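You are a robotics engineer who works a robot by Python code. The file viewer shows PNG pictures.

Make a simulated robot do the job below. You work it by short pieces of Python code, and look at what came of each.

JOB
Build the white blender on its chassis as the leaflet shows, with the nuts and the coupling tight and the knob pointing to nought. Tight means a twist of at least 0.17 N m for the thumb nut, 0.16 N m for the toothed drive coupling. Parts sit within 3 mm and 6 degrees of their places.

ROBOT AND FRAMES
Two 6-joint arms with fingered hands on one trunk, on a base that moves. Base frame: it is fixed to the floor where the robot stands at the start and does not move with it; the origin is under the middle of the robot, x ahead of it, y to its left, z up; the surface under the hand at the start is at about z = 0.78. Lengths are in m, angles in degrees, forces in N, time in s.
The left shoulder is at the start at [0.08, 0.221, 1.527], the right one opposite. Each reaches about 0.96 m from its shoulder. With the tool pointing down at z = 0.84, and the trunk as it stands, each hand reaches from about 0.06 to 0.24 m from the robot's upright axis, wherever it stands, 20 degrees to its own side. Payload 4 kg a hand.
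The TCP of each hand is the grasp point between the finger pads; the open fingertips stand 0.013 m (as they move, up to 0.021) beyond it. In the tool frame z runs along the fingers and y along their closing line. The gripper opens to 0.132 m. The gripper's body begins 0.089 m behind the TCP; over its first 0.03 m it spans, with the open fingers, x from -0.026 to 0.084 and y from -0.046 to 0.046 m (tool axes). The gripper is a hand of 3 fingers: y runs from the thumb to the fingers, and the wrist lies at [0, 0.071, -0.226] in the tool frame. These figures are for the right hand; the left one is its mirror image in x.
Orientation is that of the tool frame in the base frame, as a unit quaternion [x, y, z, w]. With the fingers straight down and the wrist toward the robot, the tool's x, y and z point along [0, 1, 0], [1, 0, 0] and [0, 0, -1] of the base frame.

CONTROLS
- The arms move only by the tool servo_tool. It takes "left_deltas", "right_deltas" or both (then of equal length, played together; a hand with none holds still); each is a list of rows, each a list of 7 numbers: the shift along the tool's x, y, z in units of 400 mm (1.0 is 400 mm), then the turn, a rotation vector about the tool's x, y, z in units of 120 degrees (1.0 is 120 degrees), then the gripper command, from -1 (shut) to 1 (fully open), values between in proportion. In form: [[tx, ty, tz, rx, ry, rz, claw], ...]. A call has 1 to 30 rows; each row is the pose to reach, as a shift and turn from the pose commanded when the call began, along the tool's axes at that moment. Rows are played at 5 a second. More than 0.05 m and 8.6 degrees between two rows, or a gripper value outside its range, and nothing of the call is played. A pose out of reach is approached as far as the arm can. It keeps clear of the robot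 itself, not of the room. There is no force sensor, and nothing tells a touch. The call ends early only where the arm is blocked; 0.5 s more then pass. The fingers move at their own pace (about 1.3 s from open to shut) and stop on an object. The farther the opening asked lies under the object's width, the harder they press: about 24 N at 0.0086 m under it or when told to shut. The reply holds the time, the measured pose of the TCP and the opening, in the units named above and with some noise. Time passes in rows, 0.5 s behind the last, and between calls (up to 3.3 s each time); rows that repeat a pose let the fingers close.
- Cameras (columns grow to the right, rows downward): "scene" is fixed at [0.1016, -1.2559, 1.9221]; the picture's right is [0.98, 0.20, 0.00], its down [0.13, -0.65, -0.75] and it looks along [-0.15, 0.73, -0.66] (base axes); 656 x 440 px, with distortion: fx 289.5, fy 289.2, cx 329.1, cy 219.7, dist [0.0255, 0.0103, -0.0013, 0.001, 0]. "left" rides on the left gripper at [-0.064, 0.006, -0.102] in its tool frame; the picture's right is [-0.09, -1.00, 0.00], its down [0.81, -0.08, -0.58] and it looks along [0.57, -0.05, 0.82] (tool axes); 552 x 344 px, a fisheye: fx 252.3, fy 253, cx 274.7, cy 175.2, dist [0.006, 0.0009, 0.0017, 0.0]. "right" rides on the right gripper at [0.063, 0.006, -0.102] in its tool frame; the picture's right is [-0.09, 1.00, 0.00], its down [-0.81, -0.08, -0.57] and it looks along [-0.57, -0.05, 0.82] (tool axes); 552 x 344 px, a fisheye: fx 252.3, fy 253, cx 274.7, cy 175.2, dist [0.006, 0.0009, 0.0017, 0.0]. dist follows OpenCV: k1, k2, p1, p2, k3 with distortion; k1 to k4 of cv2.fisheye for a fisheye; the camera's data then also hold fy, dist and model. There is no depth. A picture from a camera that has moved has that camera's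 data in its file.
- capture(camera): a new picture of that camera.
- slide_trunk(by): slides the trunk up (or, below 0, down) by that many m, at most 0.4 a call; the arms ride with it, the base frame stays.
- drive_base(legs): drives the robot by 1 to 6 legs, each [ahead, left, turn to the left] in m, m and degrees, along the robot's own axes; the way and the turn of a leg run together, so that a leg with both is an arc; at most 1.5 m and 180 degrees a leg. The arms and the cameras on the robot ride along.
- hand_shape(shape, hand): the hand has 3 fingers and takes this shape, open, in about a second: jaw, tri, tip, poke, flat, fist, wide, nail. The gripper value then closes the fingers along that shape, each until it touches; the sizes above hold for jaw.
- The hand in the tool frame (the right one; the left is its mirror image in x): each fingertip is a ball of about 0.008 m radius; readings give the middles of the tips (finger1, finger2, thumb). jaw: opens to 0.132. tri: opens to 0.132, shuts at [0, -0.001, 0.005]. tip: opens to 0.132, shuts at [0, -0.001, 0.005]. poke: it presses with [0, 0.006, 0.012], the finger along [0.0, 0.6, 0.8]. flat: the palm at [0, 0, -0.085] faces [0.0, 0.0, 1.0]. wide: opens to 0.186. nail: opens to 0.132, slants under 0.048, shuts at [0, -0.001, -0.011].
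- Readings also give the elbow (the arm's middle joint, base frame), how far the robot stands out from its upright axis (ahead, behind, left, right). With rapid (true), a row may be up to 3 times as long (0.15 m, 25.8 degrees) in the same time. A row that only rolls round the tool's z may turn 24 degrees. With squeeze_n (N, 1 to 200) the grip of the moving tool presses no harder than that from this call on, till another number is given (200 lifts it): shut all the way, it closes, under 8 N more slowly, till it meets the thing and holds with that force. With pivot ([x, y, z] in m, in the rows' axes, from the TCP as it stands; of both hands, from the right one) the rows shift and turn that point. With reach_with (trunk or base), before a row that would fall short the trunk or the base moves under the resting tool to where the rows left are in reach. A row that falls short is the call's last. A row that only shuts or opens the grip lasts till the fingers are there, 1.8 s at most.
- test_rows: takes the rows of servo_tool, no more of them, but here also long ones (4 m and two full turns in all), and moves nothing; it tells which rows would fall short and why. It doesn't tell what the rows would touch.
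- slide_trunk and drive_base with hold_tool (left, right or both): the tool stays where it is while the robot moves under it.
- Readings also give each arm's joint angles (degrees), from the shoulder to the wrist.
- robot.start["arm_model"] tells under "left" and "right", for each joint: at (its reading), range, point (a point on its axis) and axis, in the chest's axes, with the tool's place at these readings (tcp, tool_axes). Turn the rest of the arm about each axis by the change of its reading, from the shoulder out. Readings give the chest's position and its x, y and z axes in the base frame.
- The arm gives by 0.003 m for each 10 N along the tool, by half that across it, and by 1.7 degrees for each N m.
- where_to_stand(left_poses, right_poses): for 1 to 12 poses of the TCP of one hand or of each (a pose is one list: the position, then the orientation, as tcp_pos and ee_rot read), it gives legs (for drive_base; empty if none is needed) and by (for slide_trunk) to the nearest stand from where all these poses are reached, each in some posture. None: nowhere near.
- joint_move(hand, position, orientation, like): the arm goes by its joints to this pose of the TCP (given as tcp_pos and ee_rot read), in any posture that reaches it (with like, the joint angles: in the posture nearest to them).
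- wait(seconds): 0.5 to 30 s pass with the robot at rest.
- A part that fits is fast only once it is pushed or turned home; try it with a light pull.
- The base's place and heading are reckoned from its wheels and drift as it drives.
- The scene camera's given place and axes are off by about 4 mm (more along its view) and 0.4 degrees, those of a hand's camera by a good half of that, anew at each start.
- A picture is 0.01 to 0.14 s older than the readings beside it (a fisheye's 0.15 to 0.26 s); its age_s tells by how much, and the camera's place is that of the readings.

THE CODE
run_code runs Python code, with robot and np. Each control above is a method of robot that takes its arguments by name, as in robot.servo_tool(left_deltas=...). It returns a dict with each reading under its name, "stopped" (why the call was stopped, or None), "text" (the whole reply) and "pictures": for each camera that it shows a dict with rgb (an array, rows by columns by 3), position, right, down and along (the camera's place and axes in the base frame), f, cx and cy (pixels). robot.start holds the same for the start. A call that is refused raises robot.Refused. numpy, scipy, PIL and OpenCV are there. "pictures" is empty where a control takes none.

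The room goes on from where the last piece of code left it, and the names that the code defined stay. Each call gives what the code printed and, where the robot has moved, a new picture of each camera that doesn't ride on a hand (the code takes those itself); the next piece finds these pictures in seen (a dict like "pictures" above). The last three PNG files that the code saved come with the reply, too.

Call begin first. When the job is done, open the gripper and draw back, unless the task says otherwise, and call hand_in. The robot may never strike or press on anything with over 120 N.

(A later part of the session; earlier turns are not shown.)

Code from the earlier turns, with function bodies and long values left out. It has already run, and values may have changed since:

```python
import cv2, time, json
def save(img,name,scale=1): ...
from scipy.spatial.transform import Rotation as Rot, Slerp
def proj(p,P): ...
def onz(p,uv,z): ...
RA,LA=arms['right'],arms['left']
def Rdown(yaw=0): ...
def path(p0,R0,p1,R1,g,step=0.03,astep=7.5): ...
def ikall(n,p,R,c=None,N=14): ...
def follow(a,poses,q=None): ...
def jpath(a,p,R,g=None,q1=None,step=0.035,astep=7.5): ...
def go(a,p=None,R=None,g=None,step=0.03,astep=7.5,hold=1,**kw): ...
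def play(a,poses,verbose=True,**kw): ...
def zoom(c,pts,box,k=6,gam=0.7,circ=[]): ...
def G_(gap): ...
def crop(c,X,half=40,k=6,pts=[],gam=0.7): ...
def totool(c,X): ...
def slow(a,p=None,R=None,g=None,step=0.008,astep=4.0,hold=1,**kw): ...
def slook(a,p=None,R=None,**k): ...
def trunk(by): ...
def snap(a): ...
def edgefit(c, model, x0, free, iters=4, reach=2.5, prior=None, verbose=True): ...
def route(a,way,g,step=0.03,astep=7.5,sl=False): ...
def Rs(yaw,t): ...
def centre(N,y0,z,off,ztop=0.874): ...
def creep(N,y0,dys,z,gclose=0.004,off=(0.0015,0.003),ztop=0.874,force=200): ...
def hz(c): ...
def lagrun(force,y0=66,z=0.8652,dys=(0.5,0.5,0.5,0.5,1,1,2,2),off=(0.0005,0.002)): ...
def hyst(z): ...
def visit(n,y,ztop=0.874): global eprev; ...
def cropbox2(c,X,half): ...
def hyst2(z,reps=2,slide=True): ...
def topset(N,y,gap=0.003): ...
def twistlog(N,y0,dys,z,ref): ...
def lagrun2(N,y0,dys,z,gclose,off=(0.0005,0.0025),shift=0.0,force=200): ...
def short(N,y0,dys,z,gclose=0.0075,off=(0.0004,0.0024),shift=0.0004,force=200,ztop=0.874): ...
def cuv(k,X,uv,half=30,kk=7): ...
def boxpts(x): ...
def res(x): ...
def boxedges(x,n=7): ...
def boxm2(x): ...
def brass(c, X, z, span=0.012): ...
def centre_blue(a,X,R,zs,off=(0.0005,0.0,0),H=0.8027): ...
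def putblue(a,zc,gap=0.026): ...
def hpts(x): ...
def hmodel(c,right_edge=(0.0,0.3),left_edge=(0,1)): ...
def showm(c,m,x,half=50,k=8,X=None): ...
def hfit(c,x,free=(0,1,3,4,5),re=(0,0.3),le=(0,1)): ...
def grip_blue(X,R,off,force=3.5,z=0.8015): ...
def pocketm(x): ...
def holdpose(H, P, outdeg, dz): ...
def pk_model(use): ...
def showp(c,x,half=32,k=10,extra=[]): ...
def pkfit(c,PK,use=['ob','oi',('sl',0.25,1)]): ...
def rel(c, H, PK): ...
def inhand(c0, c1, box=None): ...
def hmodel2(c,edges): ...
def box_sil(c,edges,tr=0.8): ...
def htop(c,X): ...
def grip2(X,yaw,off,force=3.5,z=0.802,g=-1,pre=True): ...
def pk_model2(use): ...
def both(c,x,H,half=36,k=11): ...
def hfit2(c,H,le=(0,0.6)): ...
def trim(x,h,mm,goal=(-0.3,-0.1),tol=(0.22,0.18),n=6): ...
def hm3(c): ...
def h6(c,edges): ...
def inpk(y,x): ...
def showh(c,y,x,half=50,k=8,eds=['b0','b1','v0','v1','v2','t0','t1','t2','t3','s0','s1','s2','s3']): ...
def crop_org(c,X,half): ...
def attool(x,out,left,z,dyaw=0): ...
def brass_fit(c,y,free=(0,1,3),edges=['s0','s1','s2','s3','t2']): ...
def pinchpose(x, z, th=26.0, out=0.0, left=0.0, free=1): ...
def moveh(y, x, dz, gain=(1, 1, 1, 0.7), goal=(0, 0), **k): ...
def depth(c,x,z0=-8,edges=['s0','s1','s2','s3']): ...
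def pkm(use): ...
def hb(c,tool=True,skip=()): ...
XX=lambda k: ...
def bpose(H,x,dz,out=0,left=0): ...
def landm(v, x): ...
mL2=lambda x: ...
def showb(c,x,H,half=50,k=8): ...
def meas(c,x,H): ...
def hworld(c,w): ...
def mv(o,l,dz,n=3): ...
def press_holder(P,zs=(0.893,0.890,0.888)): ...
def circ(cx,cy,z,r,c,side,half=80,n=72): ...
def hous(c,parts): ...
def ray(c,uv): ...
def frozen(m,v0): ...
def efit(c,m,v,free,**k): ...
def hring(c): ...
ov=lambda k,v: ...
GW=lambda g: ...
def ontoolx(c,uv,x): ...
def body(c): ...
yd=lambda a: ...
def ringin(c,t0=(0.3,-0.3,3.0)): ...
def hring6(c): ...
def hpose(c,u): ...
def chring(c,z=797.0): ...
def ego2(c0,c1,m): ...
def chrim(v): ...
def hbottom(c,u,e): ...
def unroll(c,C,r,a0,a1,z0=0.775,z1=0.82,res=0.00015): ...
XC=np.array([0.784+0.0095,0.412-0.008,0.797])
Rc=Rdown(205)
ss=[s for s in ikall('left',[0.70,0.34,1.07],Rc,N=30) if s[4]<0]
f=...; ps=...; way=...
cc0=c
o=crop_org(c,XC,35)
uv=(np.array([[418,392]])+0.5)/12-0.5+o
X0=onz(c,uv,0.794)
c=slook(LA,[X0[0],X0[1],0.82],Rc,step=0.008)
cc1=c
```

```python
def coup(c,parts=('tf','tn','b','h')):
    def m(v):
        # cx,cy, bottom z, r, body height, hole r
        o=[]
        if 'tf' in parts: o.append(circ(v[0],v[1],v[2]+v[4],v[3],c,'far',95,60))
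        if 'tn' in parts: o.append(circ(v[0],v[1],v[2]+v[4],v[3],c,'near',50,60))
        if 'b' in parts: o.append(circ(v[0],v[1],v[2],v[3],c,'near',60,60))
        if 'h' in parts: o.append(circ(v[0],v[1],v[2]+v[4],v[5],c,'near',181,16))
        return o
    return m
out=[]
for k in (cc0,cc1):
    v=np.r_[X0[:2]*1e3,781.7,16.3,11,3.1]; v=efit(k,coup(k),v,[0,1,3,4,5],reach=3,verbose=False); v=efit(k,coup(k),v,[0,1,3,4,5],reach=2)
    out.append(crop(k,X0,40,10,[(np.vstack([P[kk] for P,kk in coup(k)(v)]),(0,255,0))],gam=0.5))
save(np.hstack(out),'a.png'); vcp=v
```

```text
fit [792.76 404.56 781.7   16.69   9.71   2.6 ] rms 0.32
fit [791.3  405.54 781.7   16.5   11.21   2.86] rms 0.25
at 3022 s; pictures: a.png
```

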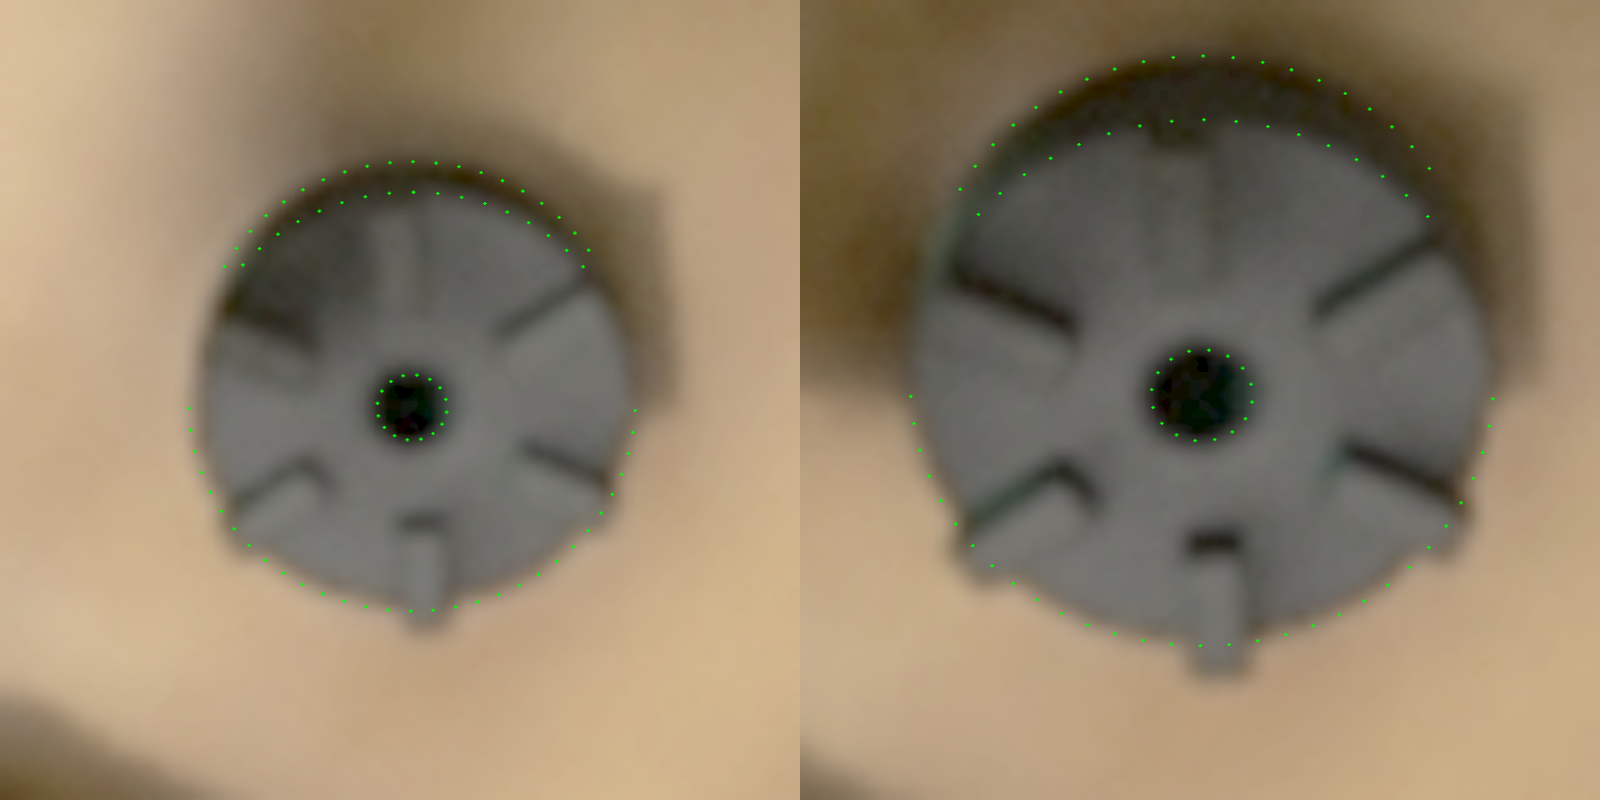

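```python
X=np.r_[vcp[:2]/1e3,0.79]; t=X-Rc.apply([0,0.0012,0])
slow(LA,[t[0],t[1],0.803],Rc,g=G_(0.042),step=0.004,hold=2); c=snap(LA)
v=efit(c,coup(c),vcp,[0,1],reach=4,verbose=False); v=efit(c,coup(c),v,[0,1,2],reach=2); print(np.round(totool(c,v[:3]/1e3)*1e3,1))
t=np.r_[v[:2]/1e3,0]-Rc.apply([0,0.0012,0])
slow(LA,[t[0],t[1],0.7925],Rc,step=0.003,hold=2); c0=snap(LA)
play(LA,[(LA.p,LA.R,G_(0.018))]*6,squeeze_n=6); c1=snap(LA); print(LA.tips)
slow(LA,LA.p+[0,0,0.012],step=0.003,hold=3); c2=snap(LA); print(LA.tips)
save(np.hstack([crop(k,k['cp']+[0,0,-0.004],50,5,gam=0.5) for k in (c0,c1,c2)]),'a.png')
```

```text
left t=3023.8 pos=[0.7864 0.4127 0.8048] err(mm)=[-6.   6.7  1.8] roterr=[0.2 0.  0.1] gap=0.0421 q=[7.5, 14.3, 0.0, 62.8, -17.7, -39.7, -152.8]
fit [791.77 404.64 780.86  16.5   11.21   2.86] rms 0.25
[ 1.   1.2 22.1]
left t=3025.5 pos=[0.7868 0.4115 0.7951] err(mm)=[-6.1  6.4  2.6] roterr=[0.2 0.  0.1] gap=0.0417 q=[7.4, 15.2, 0.0, 59.7, -18.6, -37.7, -151.6]
left t=3027.1 pos=[0.7869 0.4116 0.7946] err(mm)=[-6.   6.5  2.1] roterr=[0.2 0.  0.1] gap=0.0312 q=[7.4, 15.2, 0.0, 59.7, -18.7, -37.6, -151.6]
[[-0.0127  0.0224  0.005 ]
 [ 0.0124  0.0222  0.0049]
 [-0.0003 -0.0211  0.003 ]]
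left t=3029.2 pos=[0.7868 0.411  0.8068] err(mm)=[-6.1  5.9  2.3] roterr=[0.2 0.  0.1] gap=0.0312 q=[7.3, 14.3, 0.0, 63.1, -17.7, -40.0, -152.8]
[[-0.0127  0.0224  0.005 ]
 [ 0.0124  0.0222  0.0049]
 [-0.0003 -0.0211  0.003 ]]
at 3029 s; pictures: scene, a.png
```

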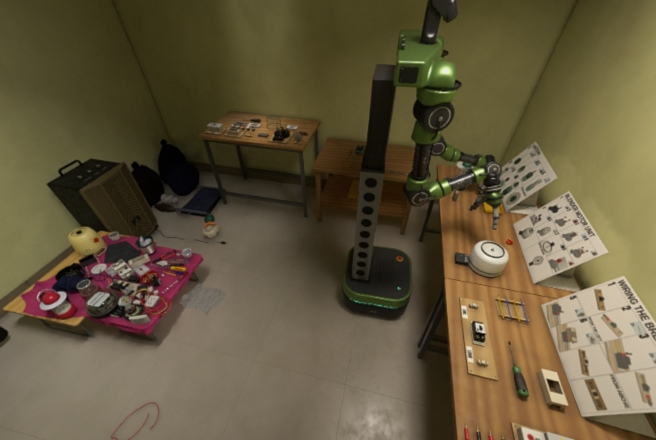

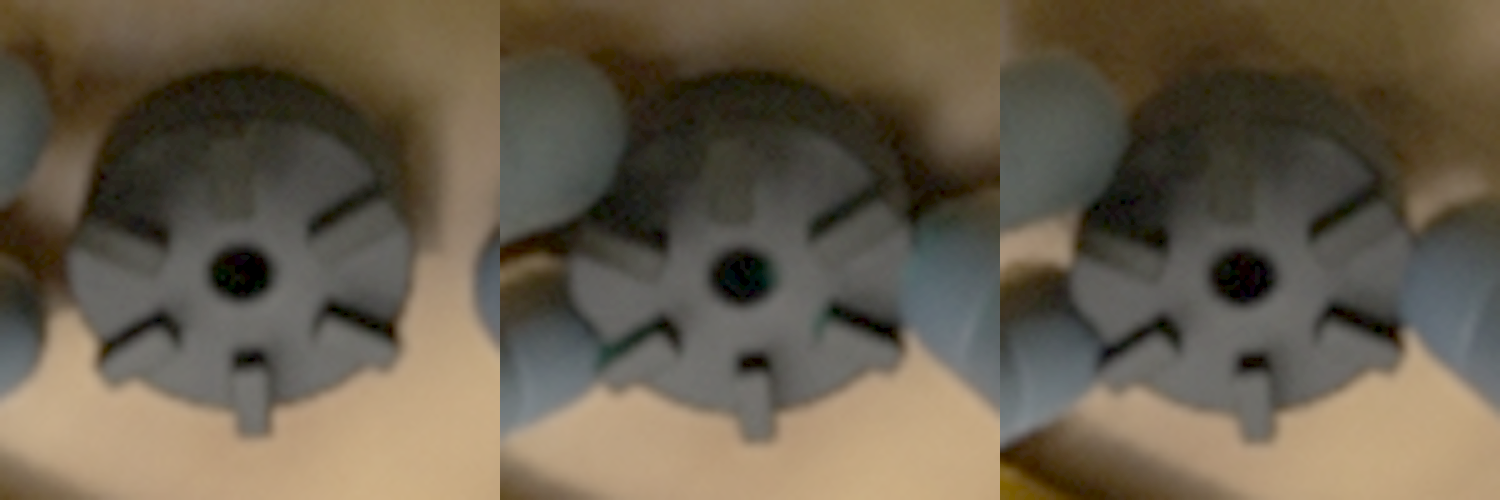

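```python
go(RA,[0.65,-0.28,0.99],Rdown(120),verbose=False)
way=[([*LA.p[:2],0.86],Rc),([0.79,0.27,0.86],Rc),([0.70,0.10,0.85],Rdown(210)),([0.70,0.10,0.802],Rdown(210))]
ps=route(LA,way,LA.g,step=0.014,astep=4,sl=True); f=follow(LA,ps); print(f)
if f[0]=='ok':
    play(LA,ps+[ps[-1]]*2); c0=snap(LA); print(LA.tips)
    slow(LA,[0.70,0.10,0.7935],step=0.002,hold=2); c1=snap(LA)
    save(np.hstack([crop(k,k['cp']+[0,0,-0.004],50,6,gam=0.5) for k in (c0,c1)]),'a.png')
```

```text
('ok', np.float64(15.9), array([ -35.,   13.,   63.,  -40.,  -64., -101.]))
left t=3041.8 pos=[0.6945 0.1063 0.8046] err(mm)=[-5.5  6.3  2.6] roterr=[0.2 0.3 0.3] gap=0.0266 q=[-34.7, 11.8, 0.0, 66.1, -40.0, -64.8, -102.0]
[[-0.0127  0.0224  0.005 ]
 [ 0.0119  0.0218  0.0048]
 [ 0.0001 -0.0218  0.0036]]
left t=3043.7 pos=[0.6964 0.1062 0.7943] err(mm)=[-3.6  6.2  0.8] roterr=[0.2 0.3 0.3] gap=0.0266 q=[-34.7, 12.5, 0.0, 63.5, -40.6, -63.3, -100.6]
at 3044 s; pictures: scene, a.png
```

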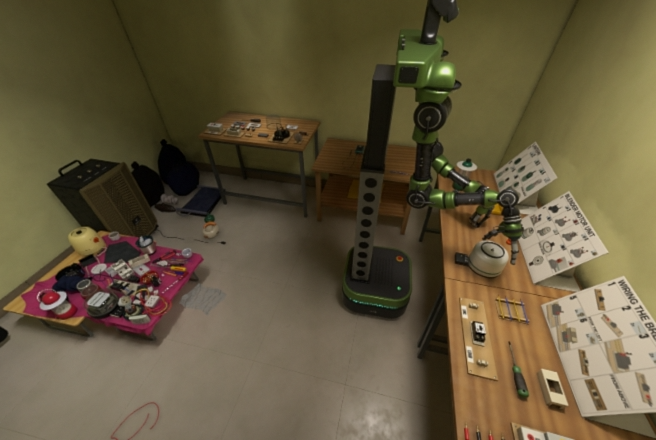

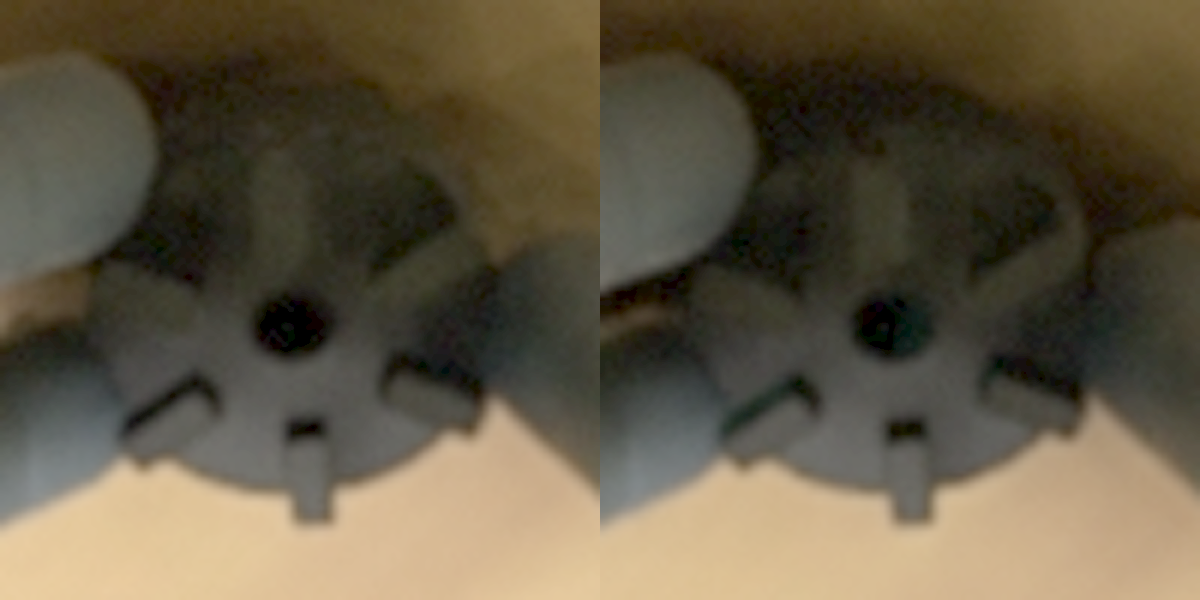

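```python
slow(LA,[0.70,0.10,0.7925],step=0.001,hold=1,verbose=False); play(LA,[(LA.p,LA.R,G_(0.045))]*4,verbose=False)
way=[([0.70,0.10,0.83],Rdown(210)),([0.68,0.2,1.05],Rdown(215)),([0.68,0.50,1.08],Rdown(228))]
ps=route(LA,way[:1],LA.g,step=0.008)+path(np.array(way[0][0]),way[0][1],np.array(way[1][0]),way[1][1],LA.g,0.03,7.5)+path(np.array(way[1][0]),way[1][1],np.array(way[2][0]),way[2][1],LA.g,0.03,7.5); f=follow(LA,ps); print(f)
if f[0]=='ok':
    play(LA,ps+[ps[-1]]); trunk(0.03)
    XC=np.array([0.70-0.0095,0.10+0.008,0.793]); Rk=Rdown(140)
    ps=route(RA,[([0.66,0.0,0.98],Rdown(130)),([XC[0],XC[1],0.9],Rk),([XC[0],XC[1],0.83],Rk)],G_(0.046),step=0.025); f=follow(RA,ps); print(f)
    if f[0]=='ok':
        play(RA,ps+[ps[-1]]*3); c=snap(RA); save(crop(c,XC,45,10,gam=0.5),'a.png')
```

```text
('ok', np.float64(14.4), array([  20.,    8.,  119.,  -18.,  -90., -158.]))
left t=3052.8 pos=[0.6727 0.5059 1.0823] err(mm)=[-7.3  5.9  2.3] roterr=[0.3 0.2 0.2] gap=0.0456 q=[20.0, 7.0, 0.0, 120.4, -17.8, -90.7, -158.4]
right t=3053.9 pos=[ 0.6585 -0.2833  1.0211] err(mm)=[ 8.5 -3.3  1.1] roterr=[-0.3 -0.2  0.1] gap=0.1315 q=[16.1, -1.0, 0.0, 114.0, -26.9, -82.4, -139.8]
left t=3053.9 pos=[0.6746 0.5052 1.1124] err(mm)=[-5.4  5.2  2.4] roterr=[0.3 0.2 0.2] gap=0.0456 q=[20.0, 7.5, 0.0, 120.7, -17.8, -91.5, -158.5]
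[0.1942, 0.0973, 1.5242] [-0.78, 0.06]
('ok', np.float64(20.8), array([-37.,  15.,  61., -41., -72., -91.]))
right t=3059.3 pos=[0.6964 0.1061 0.8307] err(mm)=[ 5.9 -1.9  0.7] roterr=[-0.3 -0.1  0.1] gap=0.0461 q=[-36.3, 15.1, 0.0, 61.7, -41.8, -71.2, -91.4]
at 3059 s; pictures: scene, a.png
```

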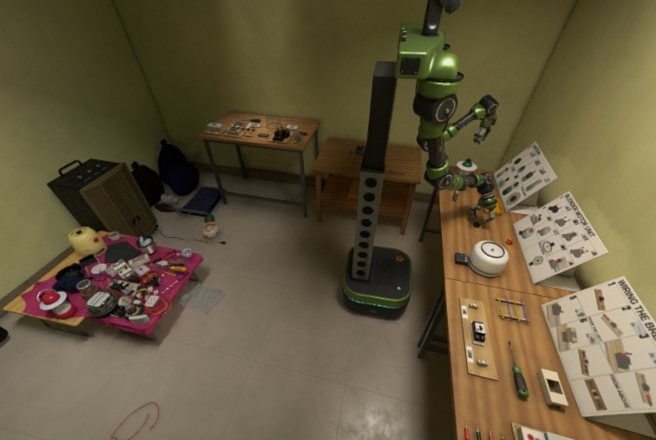

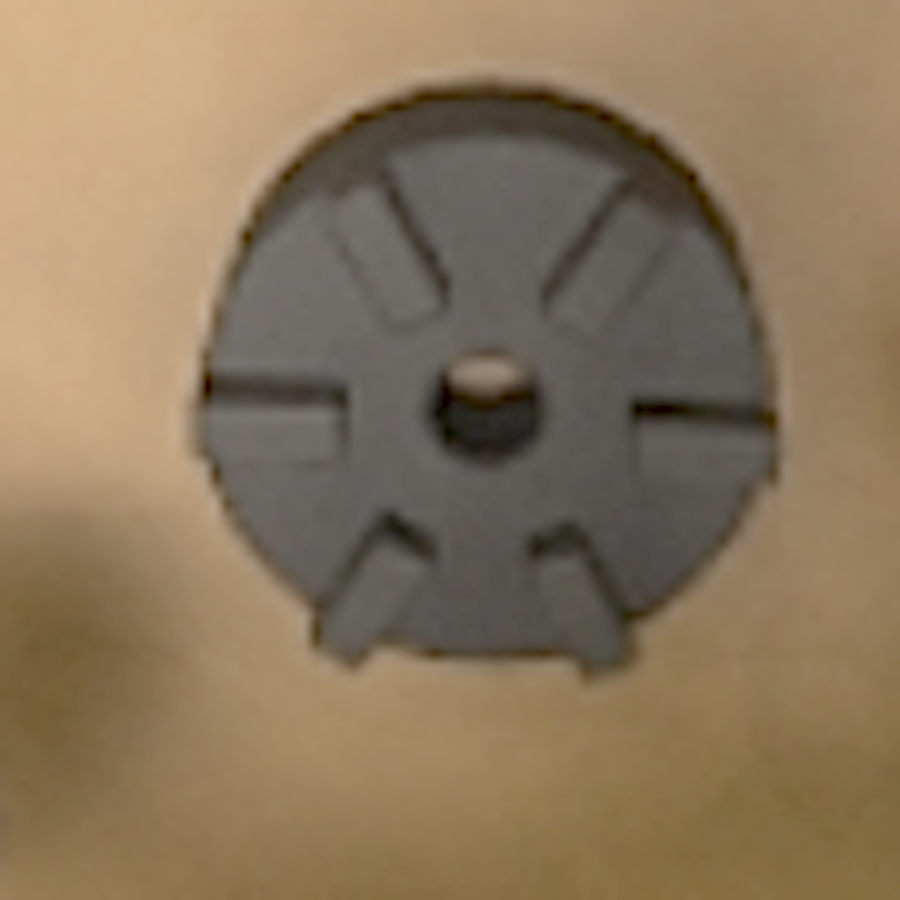

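```python
o=crop_org(c,XC,45); X0=onz(c,(np.array([[487,405]])+0.5)/10-0.5+o,0.7915)
v=np.r_[X0[:2]*1e3,781.7,16,9.8,3.1]; v=efit(c,coup(c),v,[0,1,3,4,5],reach=3,verbose=False); v=efit(c,coup(c),v,[0,1,3,4,5],reach=1.5)
t=np.r_[v[:2]/1e3,0]-Rk.apply([0,0.0013,0])
c=slook(RA,[t[0],t[1],0.802],Rk,g=G_(0.042),step=0.005)
v=efit(c,coup(c),v,[0,1],reach=4,verbose=False); v=efit(c,coup(c),v,[0,1,3,4,5],reach=1.5); print(np.round(totool(c,v[:3]/1e3)*1e3,1))
t=np.r_[v[:2]/1e3,0]-Rk.apply([0,0.0013,0])
c0=slook(RA,[t[0],t[1],0.793],Rk,step=0.002)
v0=efit(c0,coup(c0),v,[0,1],reach=4,verbose=False); v0=efit(c0,coup(c0),v0,[0,1,2],reach=1.5); print(np.round(totool(c0,v0[:3]/1e3)*1e3,1))
play(RA,[(RA.p,RA.R,G_(0.018))]*6,squeeze_n=6); c1=snap(RA); print(RA.tips)
slow(RA,RA.p+[0,0,0.02],step=0.003,hold=3); c2=snap(RA); print(RA.tips)
save(np.hstack([crop(k,k['cp']+[0,0,-0.004],50,5,gam=0.5) for k in (c0,c1,c2)]),'a.png')
```

```text
fit [687.23 106.91 781.7   16.88  11.47   3.29] rms 0.21
right t=3061.4 pos=[0.6947 0.1011 0.8034] err(mm)=[ 6.5 -5.   1.4] roterr=[-0.3 -0.1  0.1] gap=0.0408 q=[-36.1, 16.6, 0.0, 54.5, -43.3, -66.9, -87.6]
fit [686.44 108.49 781.7   16.81  11.59   3.33] rms 0.16
[-0.7  2.9 20.3]
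right t=3063.4 pos=[0.6954 0.1048 0.7945] err(mm)=[ 8.  -2.9  1.5] roterr=[-0.2 -0.1  0.1] gap=0.0417 q=[-36.2, 18.0, 0.0, 50.9, -43.7, -65.3, -85.9]
fit [685.36 107.26 781.03  16.81  11.59   3.33] rms 0.13
[ 1.6  1.3 12. ]
right t=3065.2 pos=[0.6958 0.1049 0.7945] err(mm)=[ 8.4 -2.8  1.5] roterr=[-0.3 -0.1  0.1] gap=0.0276 q=[-36.3, 17.9, 0.0, 50.9, -43.8, -65.4, -85.7]
[[ 0.0123  0.0234  0.0046]
 [-0.0123  0.0218  0.0051]
 [-0.0007 -0.0209  0.0037]]
right t=3067.7 pos=[0.695  0.1035 0.8128] err(mm)=[ 7.6 -4.2 -0.2] roterr=[-0.3 -0.2  0.1] gap=0.0273 q=[-36.3, 15.9, 0.0, 57.2, -42.7, -68.6, -88.9]
[[ 0.0123  0.0234  0.0046]
 [-0.0123  0.0218  0.0051]
 [-0.0007 -0.0209  0.0037]]
at 3068 s; pictures: scene, a.png
```

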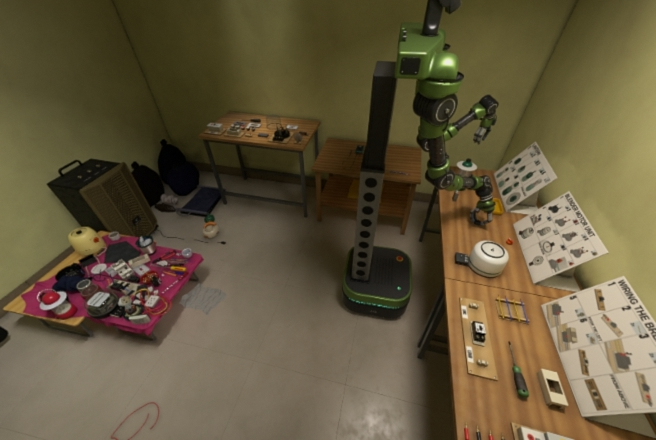

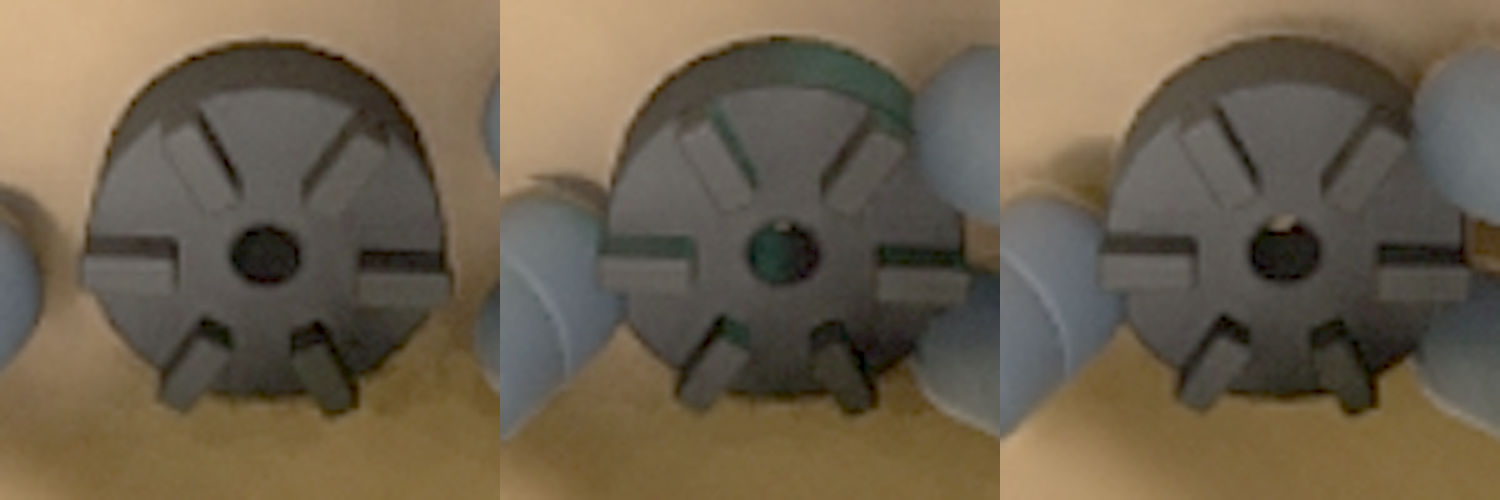

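```python
def coup6(c,r=16.85,h=11.6,rh=3.33):
    def m(v):
        R_=Rot.from_euler('xy',v[3:5],degrees=True); Wd=lambda P:c['cR'].apply((R_.apply(P)+v[:3])/1e3)+c['cp']
        a=np.linspace(-180,180,90,endpoint=False); U=np.c_[np.cos(np.radians(a)),np.sin(np.radians(a)),0*a]
        return [(Wd(U*r),(a>-62)&(a<22)),(Wd(U*r+[0,0,-h]),(a>-14)&(a<20)|(np.abs(a)>163)|((a>-135)&(a<-108))),(Wd(U[::5]*rh+[0,0,-h]),np.ones(18,bool))]
    return m
for k in (c0,c2):
    w=edgefit(k,coup6(k),[1.5,1.3+1.5*(k is c2),12,0,0],[0,1],reach=3,verbose=False); w=edgefit(k,coup6(k),w,[0,1,2],reach=1.5); w2=edgefit(k,coup6(k),w,range(5),reach=1.5)
CW=w.copy()
Rq=Rdown(150); S=np.array([0.673,-0.1945])
way=[([*RA.p[:2],0.95],Rk),([0.67,-0.05,0.96],Rdown(145)),([S[0]+0.012,S[1]+0.021,0.945],Rq)]
ps=route(RA,way,RA.g,step=0.014,astep=4,sl=True); f=follow(RA,ps); print(f)
if f[0]=='ok':
    play(RA,ps+[ps[-1]]*3); c=snap(RA); save(c['rgb'],'a.png',2); save(np.hstack([showm(c2,coup6(c2),CW,50,7),crop(c,[*S,0.905],35,10,gam=0.7)]),'b.png')
```

```text
fit [ 1.42  1.31 12.45  0.    0.  ] rms 0.09
fit [ 1.41  1.26 12.52  0.32  0.11] rms 0.09
fit [ 2.06  3.13 11.45  0.    0.  ] rms 0.17
fit [ 1.96  3.03 11.57  0.61 -0.19] rms 0.17
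('ok', np.float64(22.1), array([   3.,   -4.,  105.,  -19.,  -65., -150.]))
right t=3076.5 pos=[ 0.6929 -0.1777  0.9462] err(mm)=[ 7.9 -4.2  1.2] roterr=[-0.3 -0.4 -0.2] gap=0.0273 q=[3.4, -3.8, 0.0, 104.1, -19.2, -64.3, -150.2]
at 3076 s; pictures: scene, a.png, b.png
```

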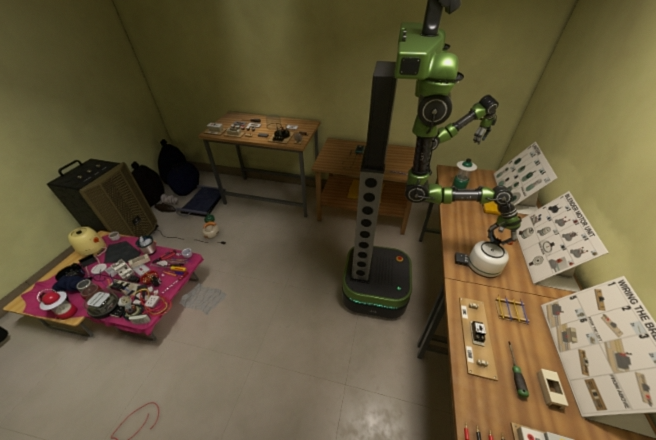

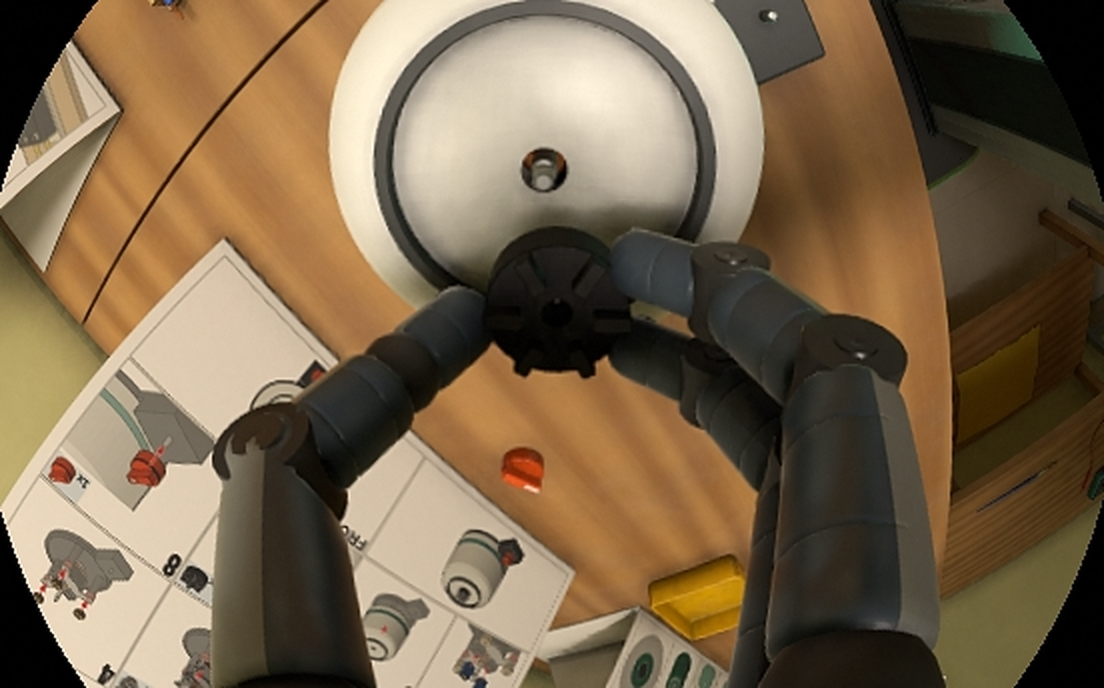

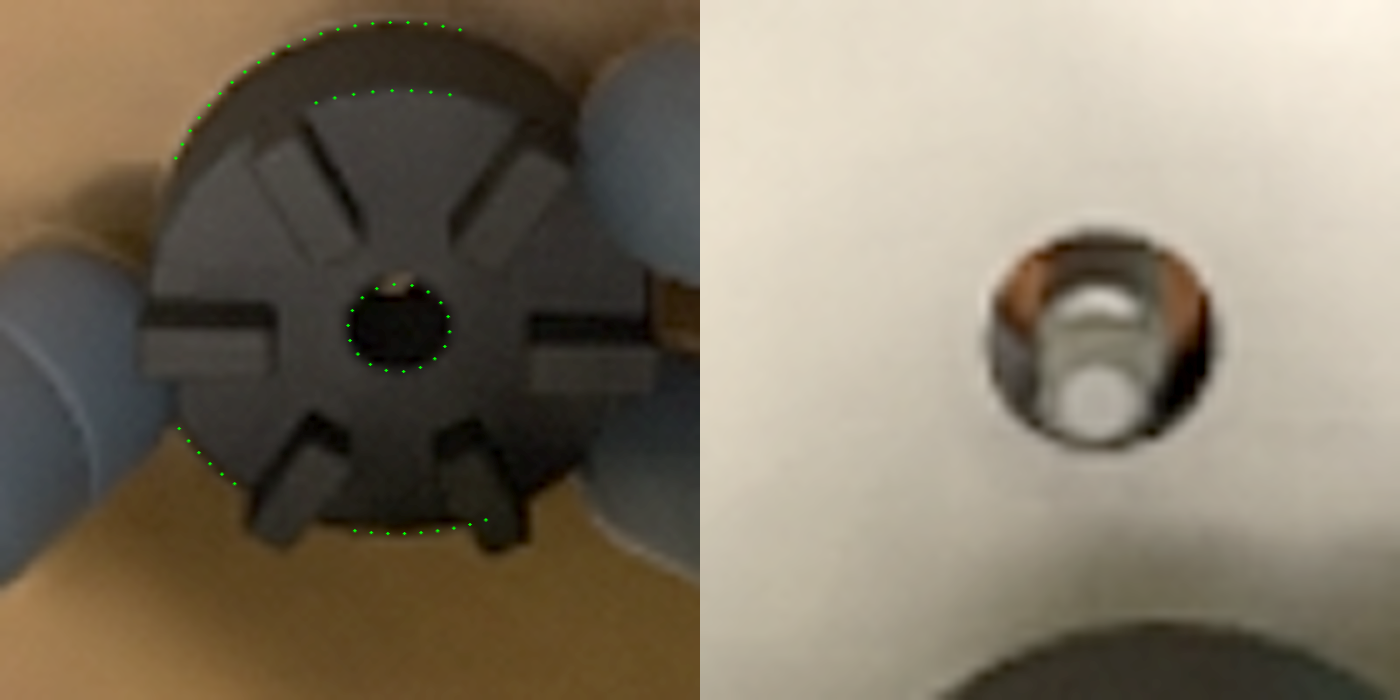

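```python
def ringw(c,hole=False):
    a=np.linspace(-180,180,120,endpoint=False); U=np.c_[np.cos(np.radians(a)),np.sin(np.radians(a)),0*a]
    def mk(v):
        ax=c['cR'].apply([1,0,0]); a0=np.degrees(np.arctan2(ax[1],ax[0])); d=(a-a0+180)%360-180; return d
    def m(v):
        d=mk(v); o=[((U*45.91+v[:3])/1e3,(np.abs(d)<62)),((U*50.47+v[:3])/1e3,(np.abs(d)>42)&(np.abs(d)<lim)|((d>0)&(d<0)))]
        o=[(P,k&vis(P)) for P,k in o]
        if hole: o.append(((U[::5]*6.85+v[:3]-[0,0,6.85])/1e3,np.ones(24,bool)))
        return o
    def vis(P):
        uv=proj(c,P); ok=(uv[:,1]>4)
        for poly in FPOLY: ok&=np.array([cv2.pointPolygonTest(poly,(float(a_),float(b_)),False)<0 for a_,b_ in uv])
        return ok
    lim=181
    return m
FPOLY=[np.array([(90,344),(95,195),(205,130),(240,108),(300,100),(400,105),(470,150),(490,344)],np.float32)]
def ringfit(c,v,hole=False,free=(0,1,2)):
    v=efit(c,ringw(c,hole),v,list(free),reach=4,verbose=False); return efit(c,ringw(c,hole),v,list(free),reach=1.8,verbose=False)
hc=onz(c,np.array([[544.5/2,170.5/2]]),0.897); RG=ringfit(c,np.r_[hc[:2]*1e3,904],True); print(RG)
o=crop_org(c,[*S,0.905],35); tuv=(np.array([[1100-700,403]])+0.5)/10-0.5+o
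for dz in (7,8.5): print(dz,onz(c,tuv,(RG[2]+dz)/1e3)*1e3-RG)
TIP=onz(c,tuv,(RG[2]+7.8)/1e3)*1e3-RG
def overtip(RG,dz,R): return (RG+TIP+[0,0,dz])/1e3-R.apply(CW[:3]/1e3)
CW[:3]=[1.7,3.0,12.0]
c=slook(RA,overtip(RG,6,Rq),Rq,step=0.004); RG=ringfit(c,RG); w=edgefit(c,coup6(c),CW,[0,1,2],reach=2)
print(RG,'offset',np.round(c['cp']*1e3+c['cR'].apply(CW[:3])-RG-TIP,2))
save(zoom(c,[(np.vstack([P[k] for P,k in ringw(c)(RG)]),(255,0,0)),((RG+TIP)/1e3,(0,255,0))],(150,10,400,230),4,0.6),'a.png')
```

```text
[ 672.1991 -192.1049  902.0692]
7 [-0.1287 -0.2062  7.    ]
8.5 [-0.3954 -0.5451  8.5   ]
right t=3078.7 pos=[ 0.6829 -0.197   0.9285] err(mm)=[ 7.5 -4.5  0.6] roterr=[-0.3 -0.4 -0.2] gap=0.0262 q=[6.5, -5.0, 0.0, 102.7, -17.7, -60.8, -152.5]
fit [ 1.66  2.91 12.53  0.    0.  ] rms 0.37
[ 671.5191 -193.1624  900.6354] offset [0.68 1.06 7.43]
at 3079 s; pictures: scene, a.png
```

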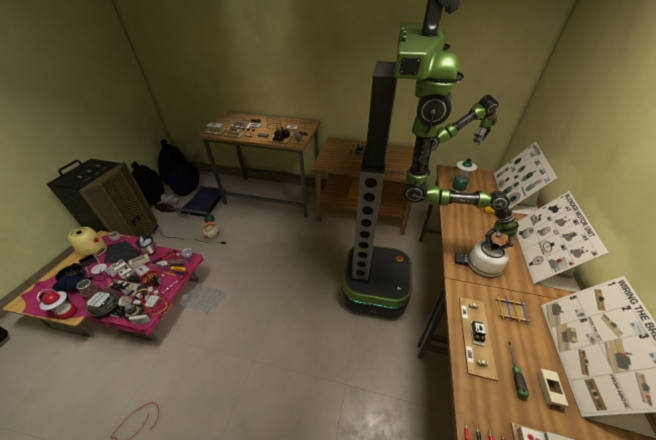

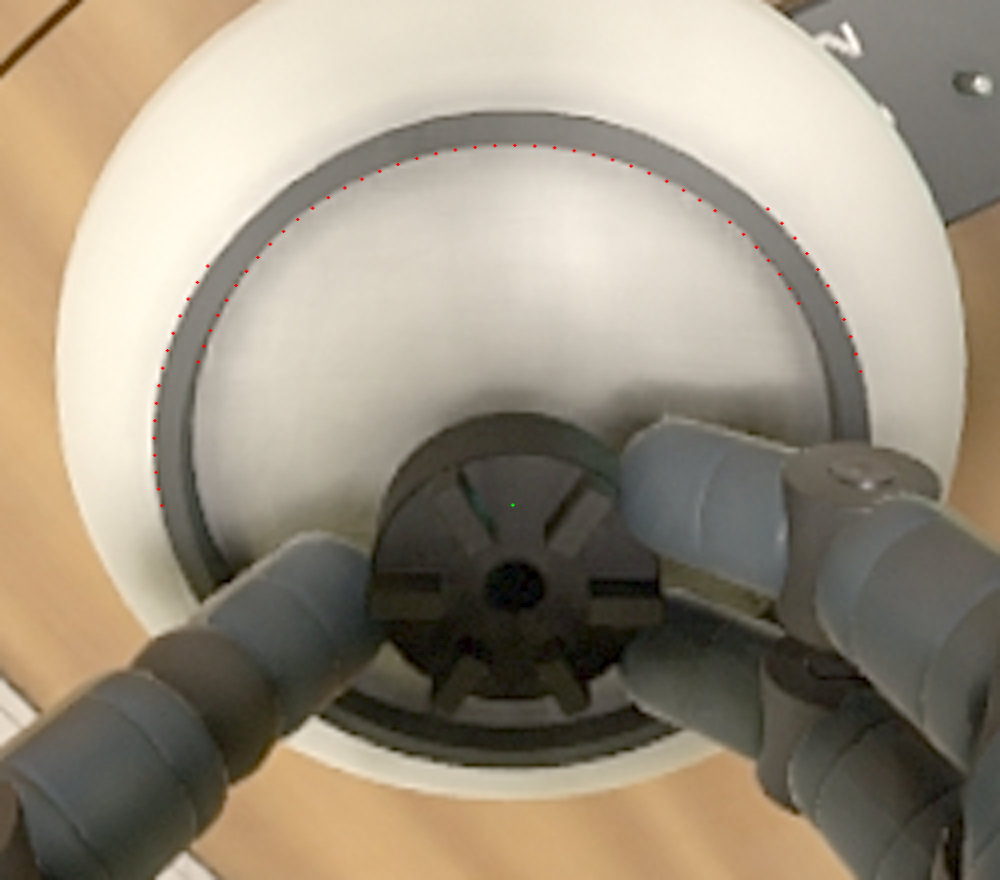

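```python
FPOLY=[np.array([(90,344),(95,195),(205,138),(240,135),(240,108),(300,100),(400,105),(470,150),(490,344),(370,344),(370,230),(310,192),(295,187),(255,187),(232,186),(205,215),(200,344)],np.float32)]
RG=ringfit(c,RG); print(RG,'offset',np.round(c['cp']*1e3+c['cR'].apply(CW[:3])-RG-TIP,2))
def coff(c,RG): return np.round(c['cp']*1e3+c['cR'].apply(CW[:3])-RG-TIP,2)
for dz in (3,2):
    slow(RA,overtip(RG,dz,Rq),Rq,step=0.0015,hold=3,verbose=False); c=snap(RA); RG=ringfit(c,RG); w=edgefit(c,coup6(c),CW,[0,1,2],reach=2,verbose=False); print(np.round(RG,2),'offset',coff(c,RG),np.round(w[:3],2))
save(zoom(c,[(np.vstack([P[k] for P,k in ringw(c)(RG)]),(255,0,0)),((RG+TIP)/1e3,(0,255,0)),(np.vstack([P[k] for P,k in coup6(c)(CW)]),(0,255,255))],(150,10,400,230),4,0.6),'a.png')
```

```text
[ 671.4628 -193.0682  901.8827] offset [0.74 0.96 6.19]
[ 672.15 -192.98  901.78] offset [-0.69 -0.09  3.1 ] [ 1.81  3.01 12.3 ]
[ 671.93 -193.12  901.69] offset [0.22 0.14 2.1 ] [ 1.71  2.93 12.45]
at 3082 s; pictures: scene, a.png
```

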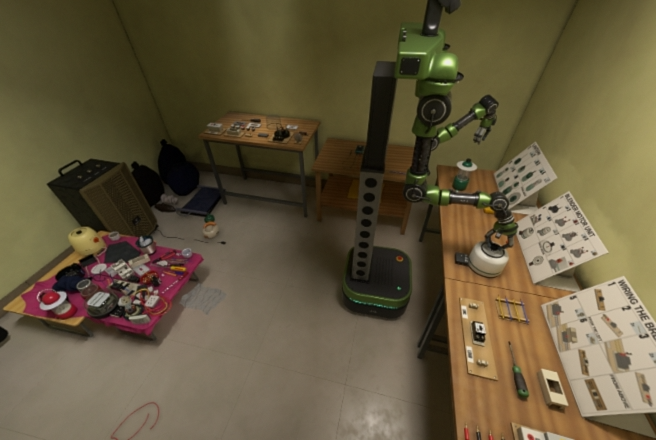

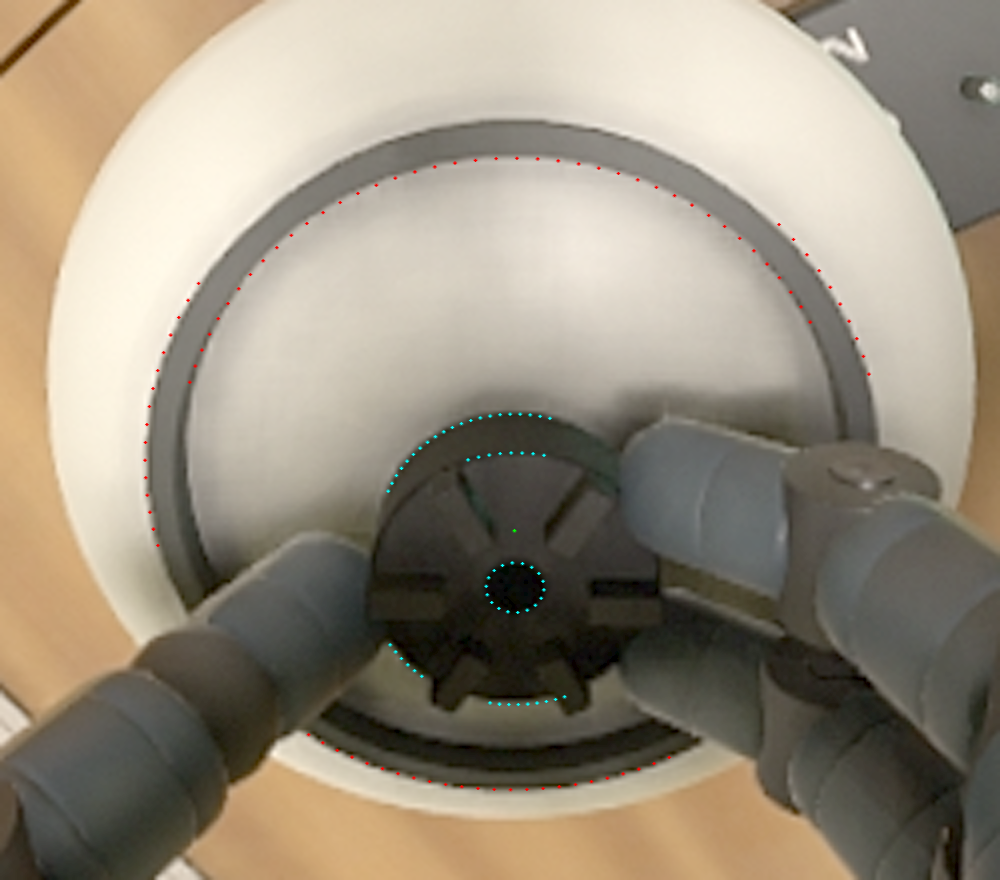

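```python
cs=[]; p0=RA.p.copy()
for i in range(5):
    play(RA,[(p0+[-0.0002,-0.0001,-0.0015*(i+1)],RA.R,RA.g)]*3,verbose=False); c=snap(RA); RG=ringfit(c,RG); w=edgefit(c,coup6(c),CW,range(5),reach=2,verbose=False); cs.append(c)
    print(round(RA.p[2],4),np.round(RG,2),'offset',coff(c,RG),np.round(w[:5],2))
    if RG[2]<900.3 or abs(w[3])>2 or abs(w[4])>2: break
save(np.hstack([crop(k,k['cp']+[0,0,-0.004],45,4,gam=0.45) for k in cs]),'a.png')
```

```text
0.9221 [ 671.66 -192.32  901.38] offset [ 0.29 -0.76  0.91] [ 2.48  3.12 11.55 -0.03  2.71]
at 3083 s; pictures: scene, a.png
```

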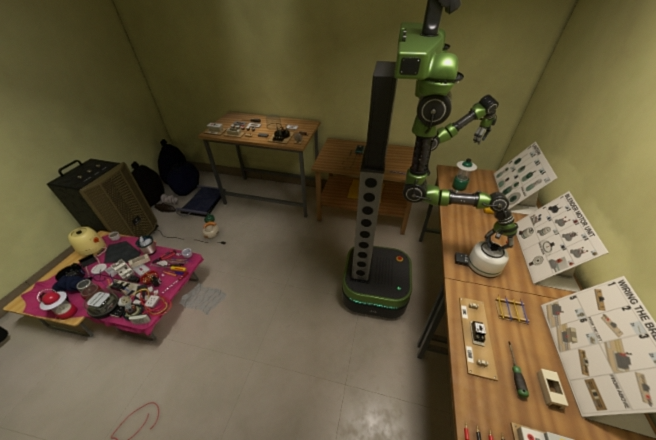

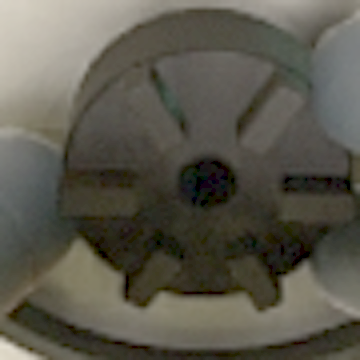

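```python
def chand(c):
    w=edgefit(c,coup6(c),CW,[0,1],reach=2.5,verbose=False); return np.round(w[:2]-CW[:2],2)
cs=[c]; print(chand(c))
o=coff(c,RG); play(RA,[(RA.p-np.r_[o[:2],0]/1e3*0.8,RA.R,RA.g)]*3,verbose=False); c=snap(RA); RG=ringfit(c,RG); print(coff(c,RG),chand(c))
for i in range(4):
    play(RA,[(RA.p+[0,0,-0.0013],RA.R,RA.g)]*3,verbose=False); c=snap(RA); RG=ringfit(c,RG); cs.append(c)
    print(round(RA.p[2],4),np.round(RG,2),'offset',coff(c,RG),chand(c),RA.gap)
    if RG[2]<900.2 or np.abs(chand(c)).max()>1: break
save(np.hstack([crop(k,k['cp']+[0,0,-0.004],45,4,gam=0.45) for k in cs[-4:]]),'a.png')
```

```text
[0.22 0.01]
[ 0.11 -0.54 -0.03] [0.25 0.01]
0.9208 [ 671.63 -192.03  902.35] offset [ 0.09 -0.45 -1.36] [-0.07 -0.04] 0.0235
0.9195 [ 671.67 -192.04  902.61] offset [ 0.05 -0.43 -2.92] [-0.02  0.09] 0.0235
0.9182 [ 671.66 -192.05  902.1 ] offset [ 0.06 -0.43 -3.71] [-0.02  0.05] 0.0235
0.9169 [ 671.62 -192.08  902.  ] offset [ 0.1  -0.4  -4.91] [-0.03  0.06] 0.0235
at 3087 s; pictures: scene, a.png
```

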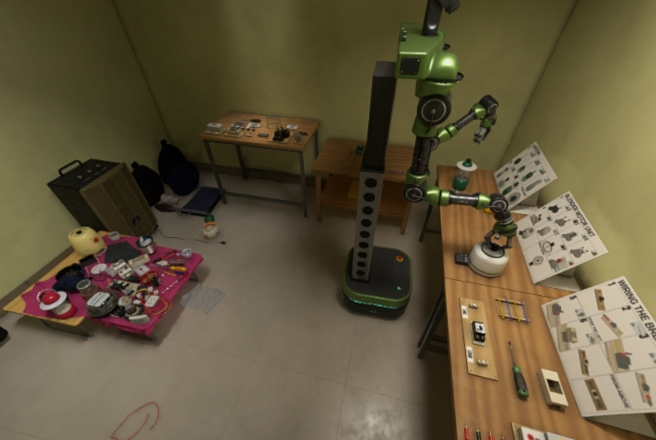

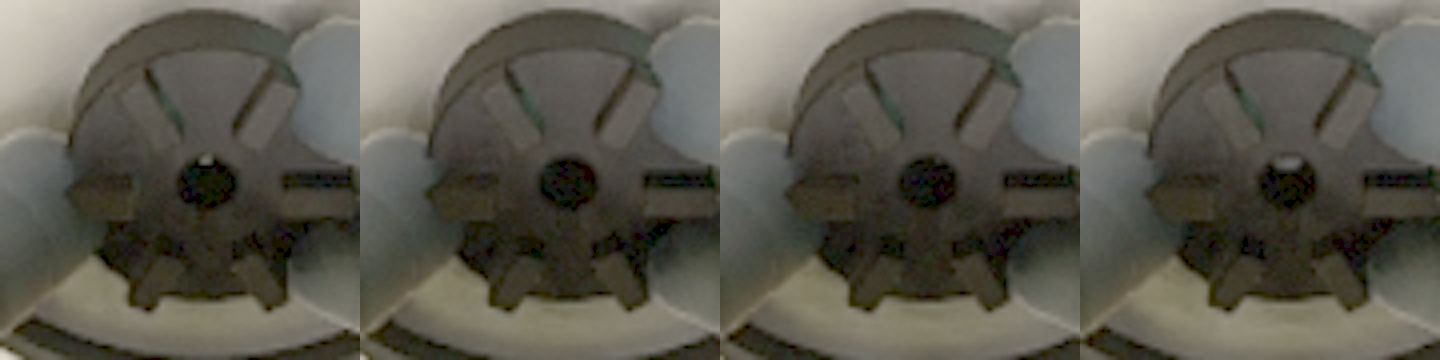

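```python
cs=[]
for i in range(4):
    play(RA,[(RA.p+[0,0,-0.0012],RA.R,RA.g)]*3,verbose=False); c=snap(RA); RG=ringfit(c,RG); cs.append(c)
    print(round(RA.p[2],4),np.round(RG,2),'offset',coff(c,RG),chand(c),RA.gap)
    if RG[2]<900.7 or np.abs(chand(c)).max()>0.6: break
save(np.hstack([crop(k,k['cp']+[0,0,-0.004],45,4,gam=0.45) for k in cs[-4:]]),'a.png')
```

```text
0.9157 [ 671.48 -192.28  901.86] offset [ 0.24 -0.19 -5.98] [-0.12  0.1 ] 0.0235
0.9145 [ 671.38 -192.54  902.28] offset [ 0.33  0.07 -7.6 ] [-0.05  0.08] 0.0235
0.9133 [ 671.3  -192.62  901.47] offset [ 0.42  0.14 -7.98] [-0.16 -0.02] 0.0235
0.9121 [ 671.58 -192.65  900.69] offset [ 0.14  0.18 -8.4 ] [-0.5  -0.36] 0.0236
at 3090 s; pictures: scene, a.png
```

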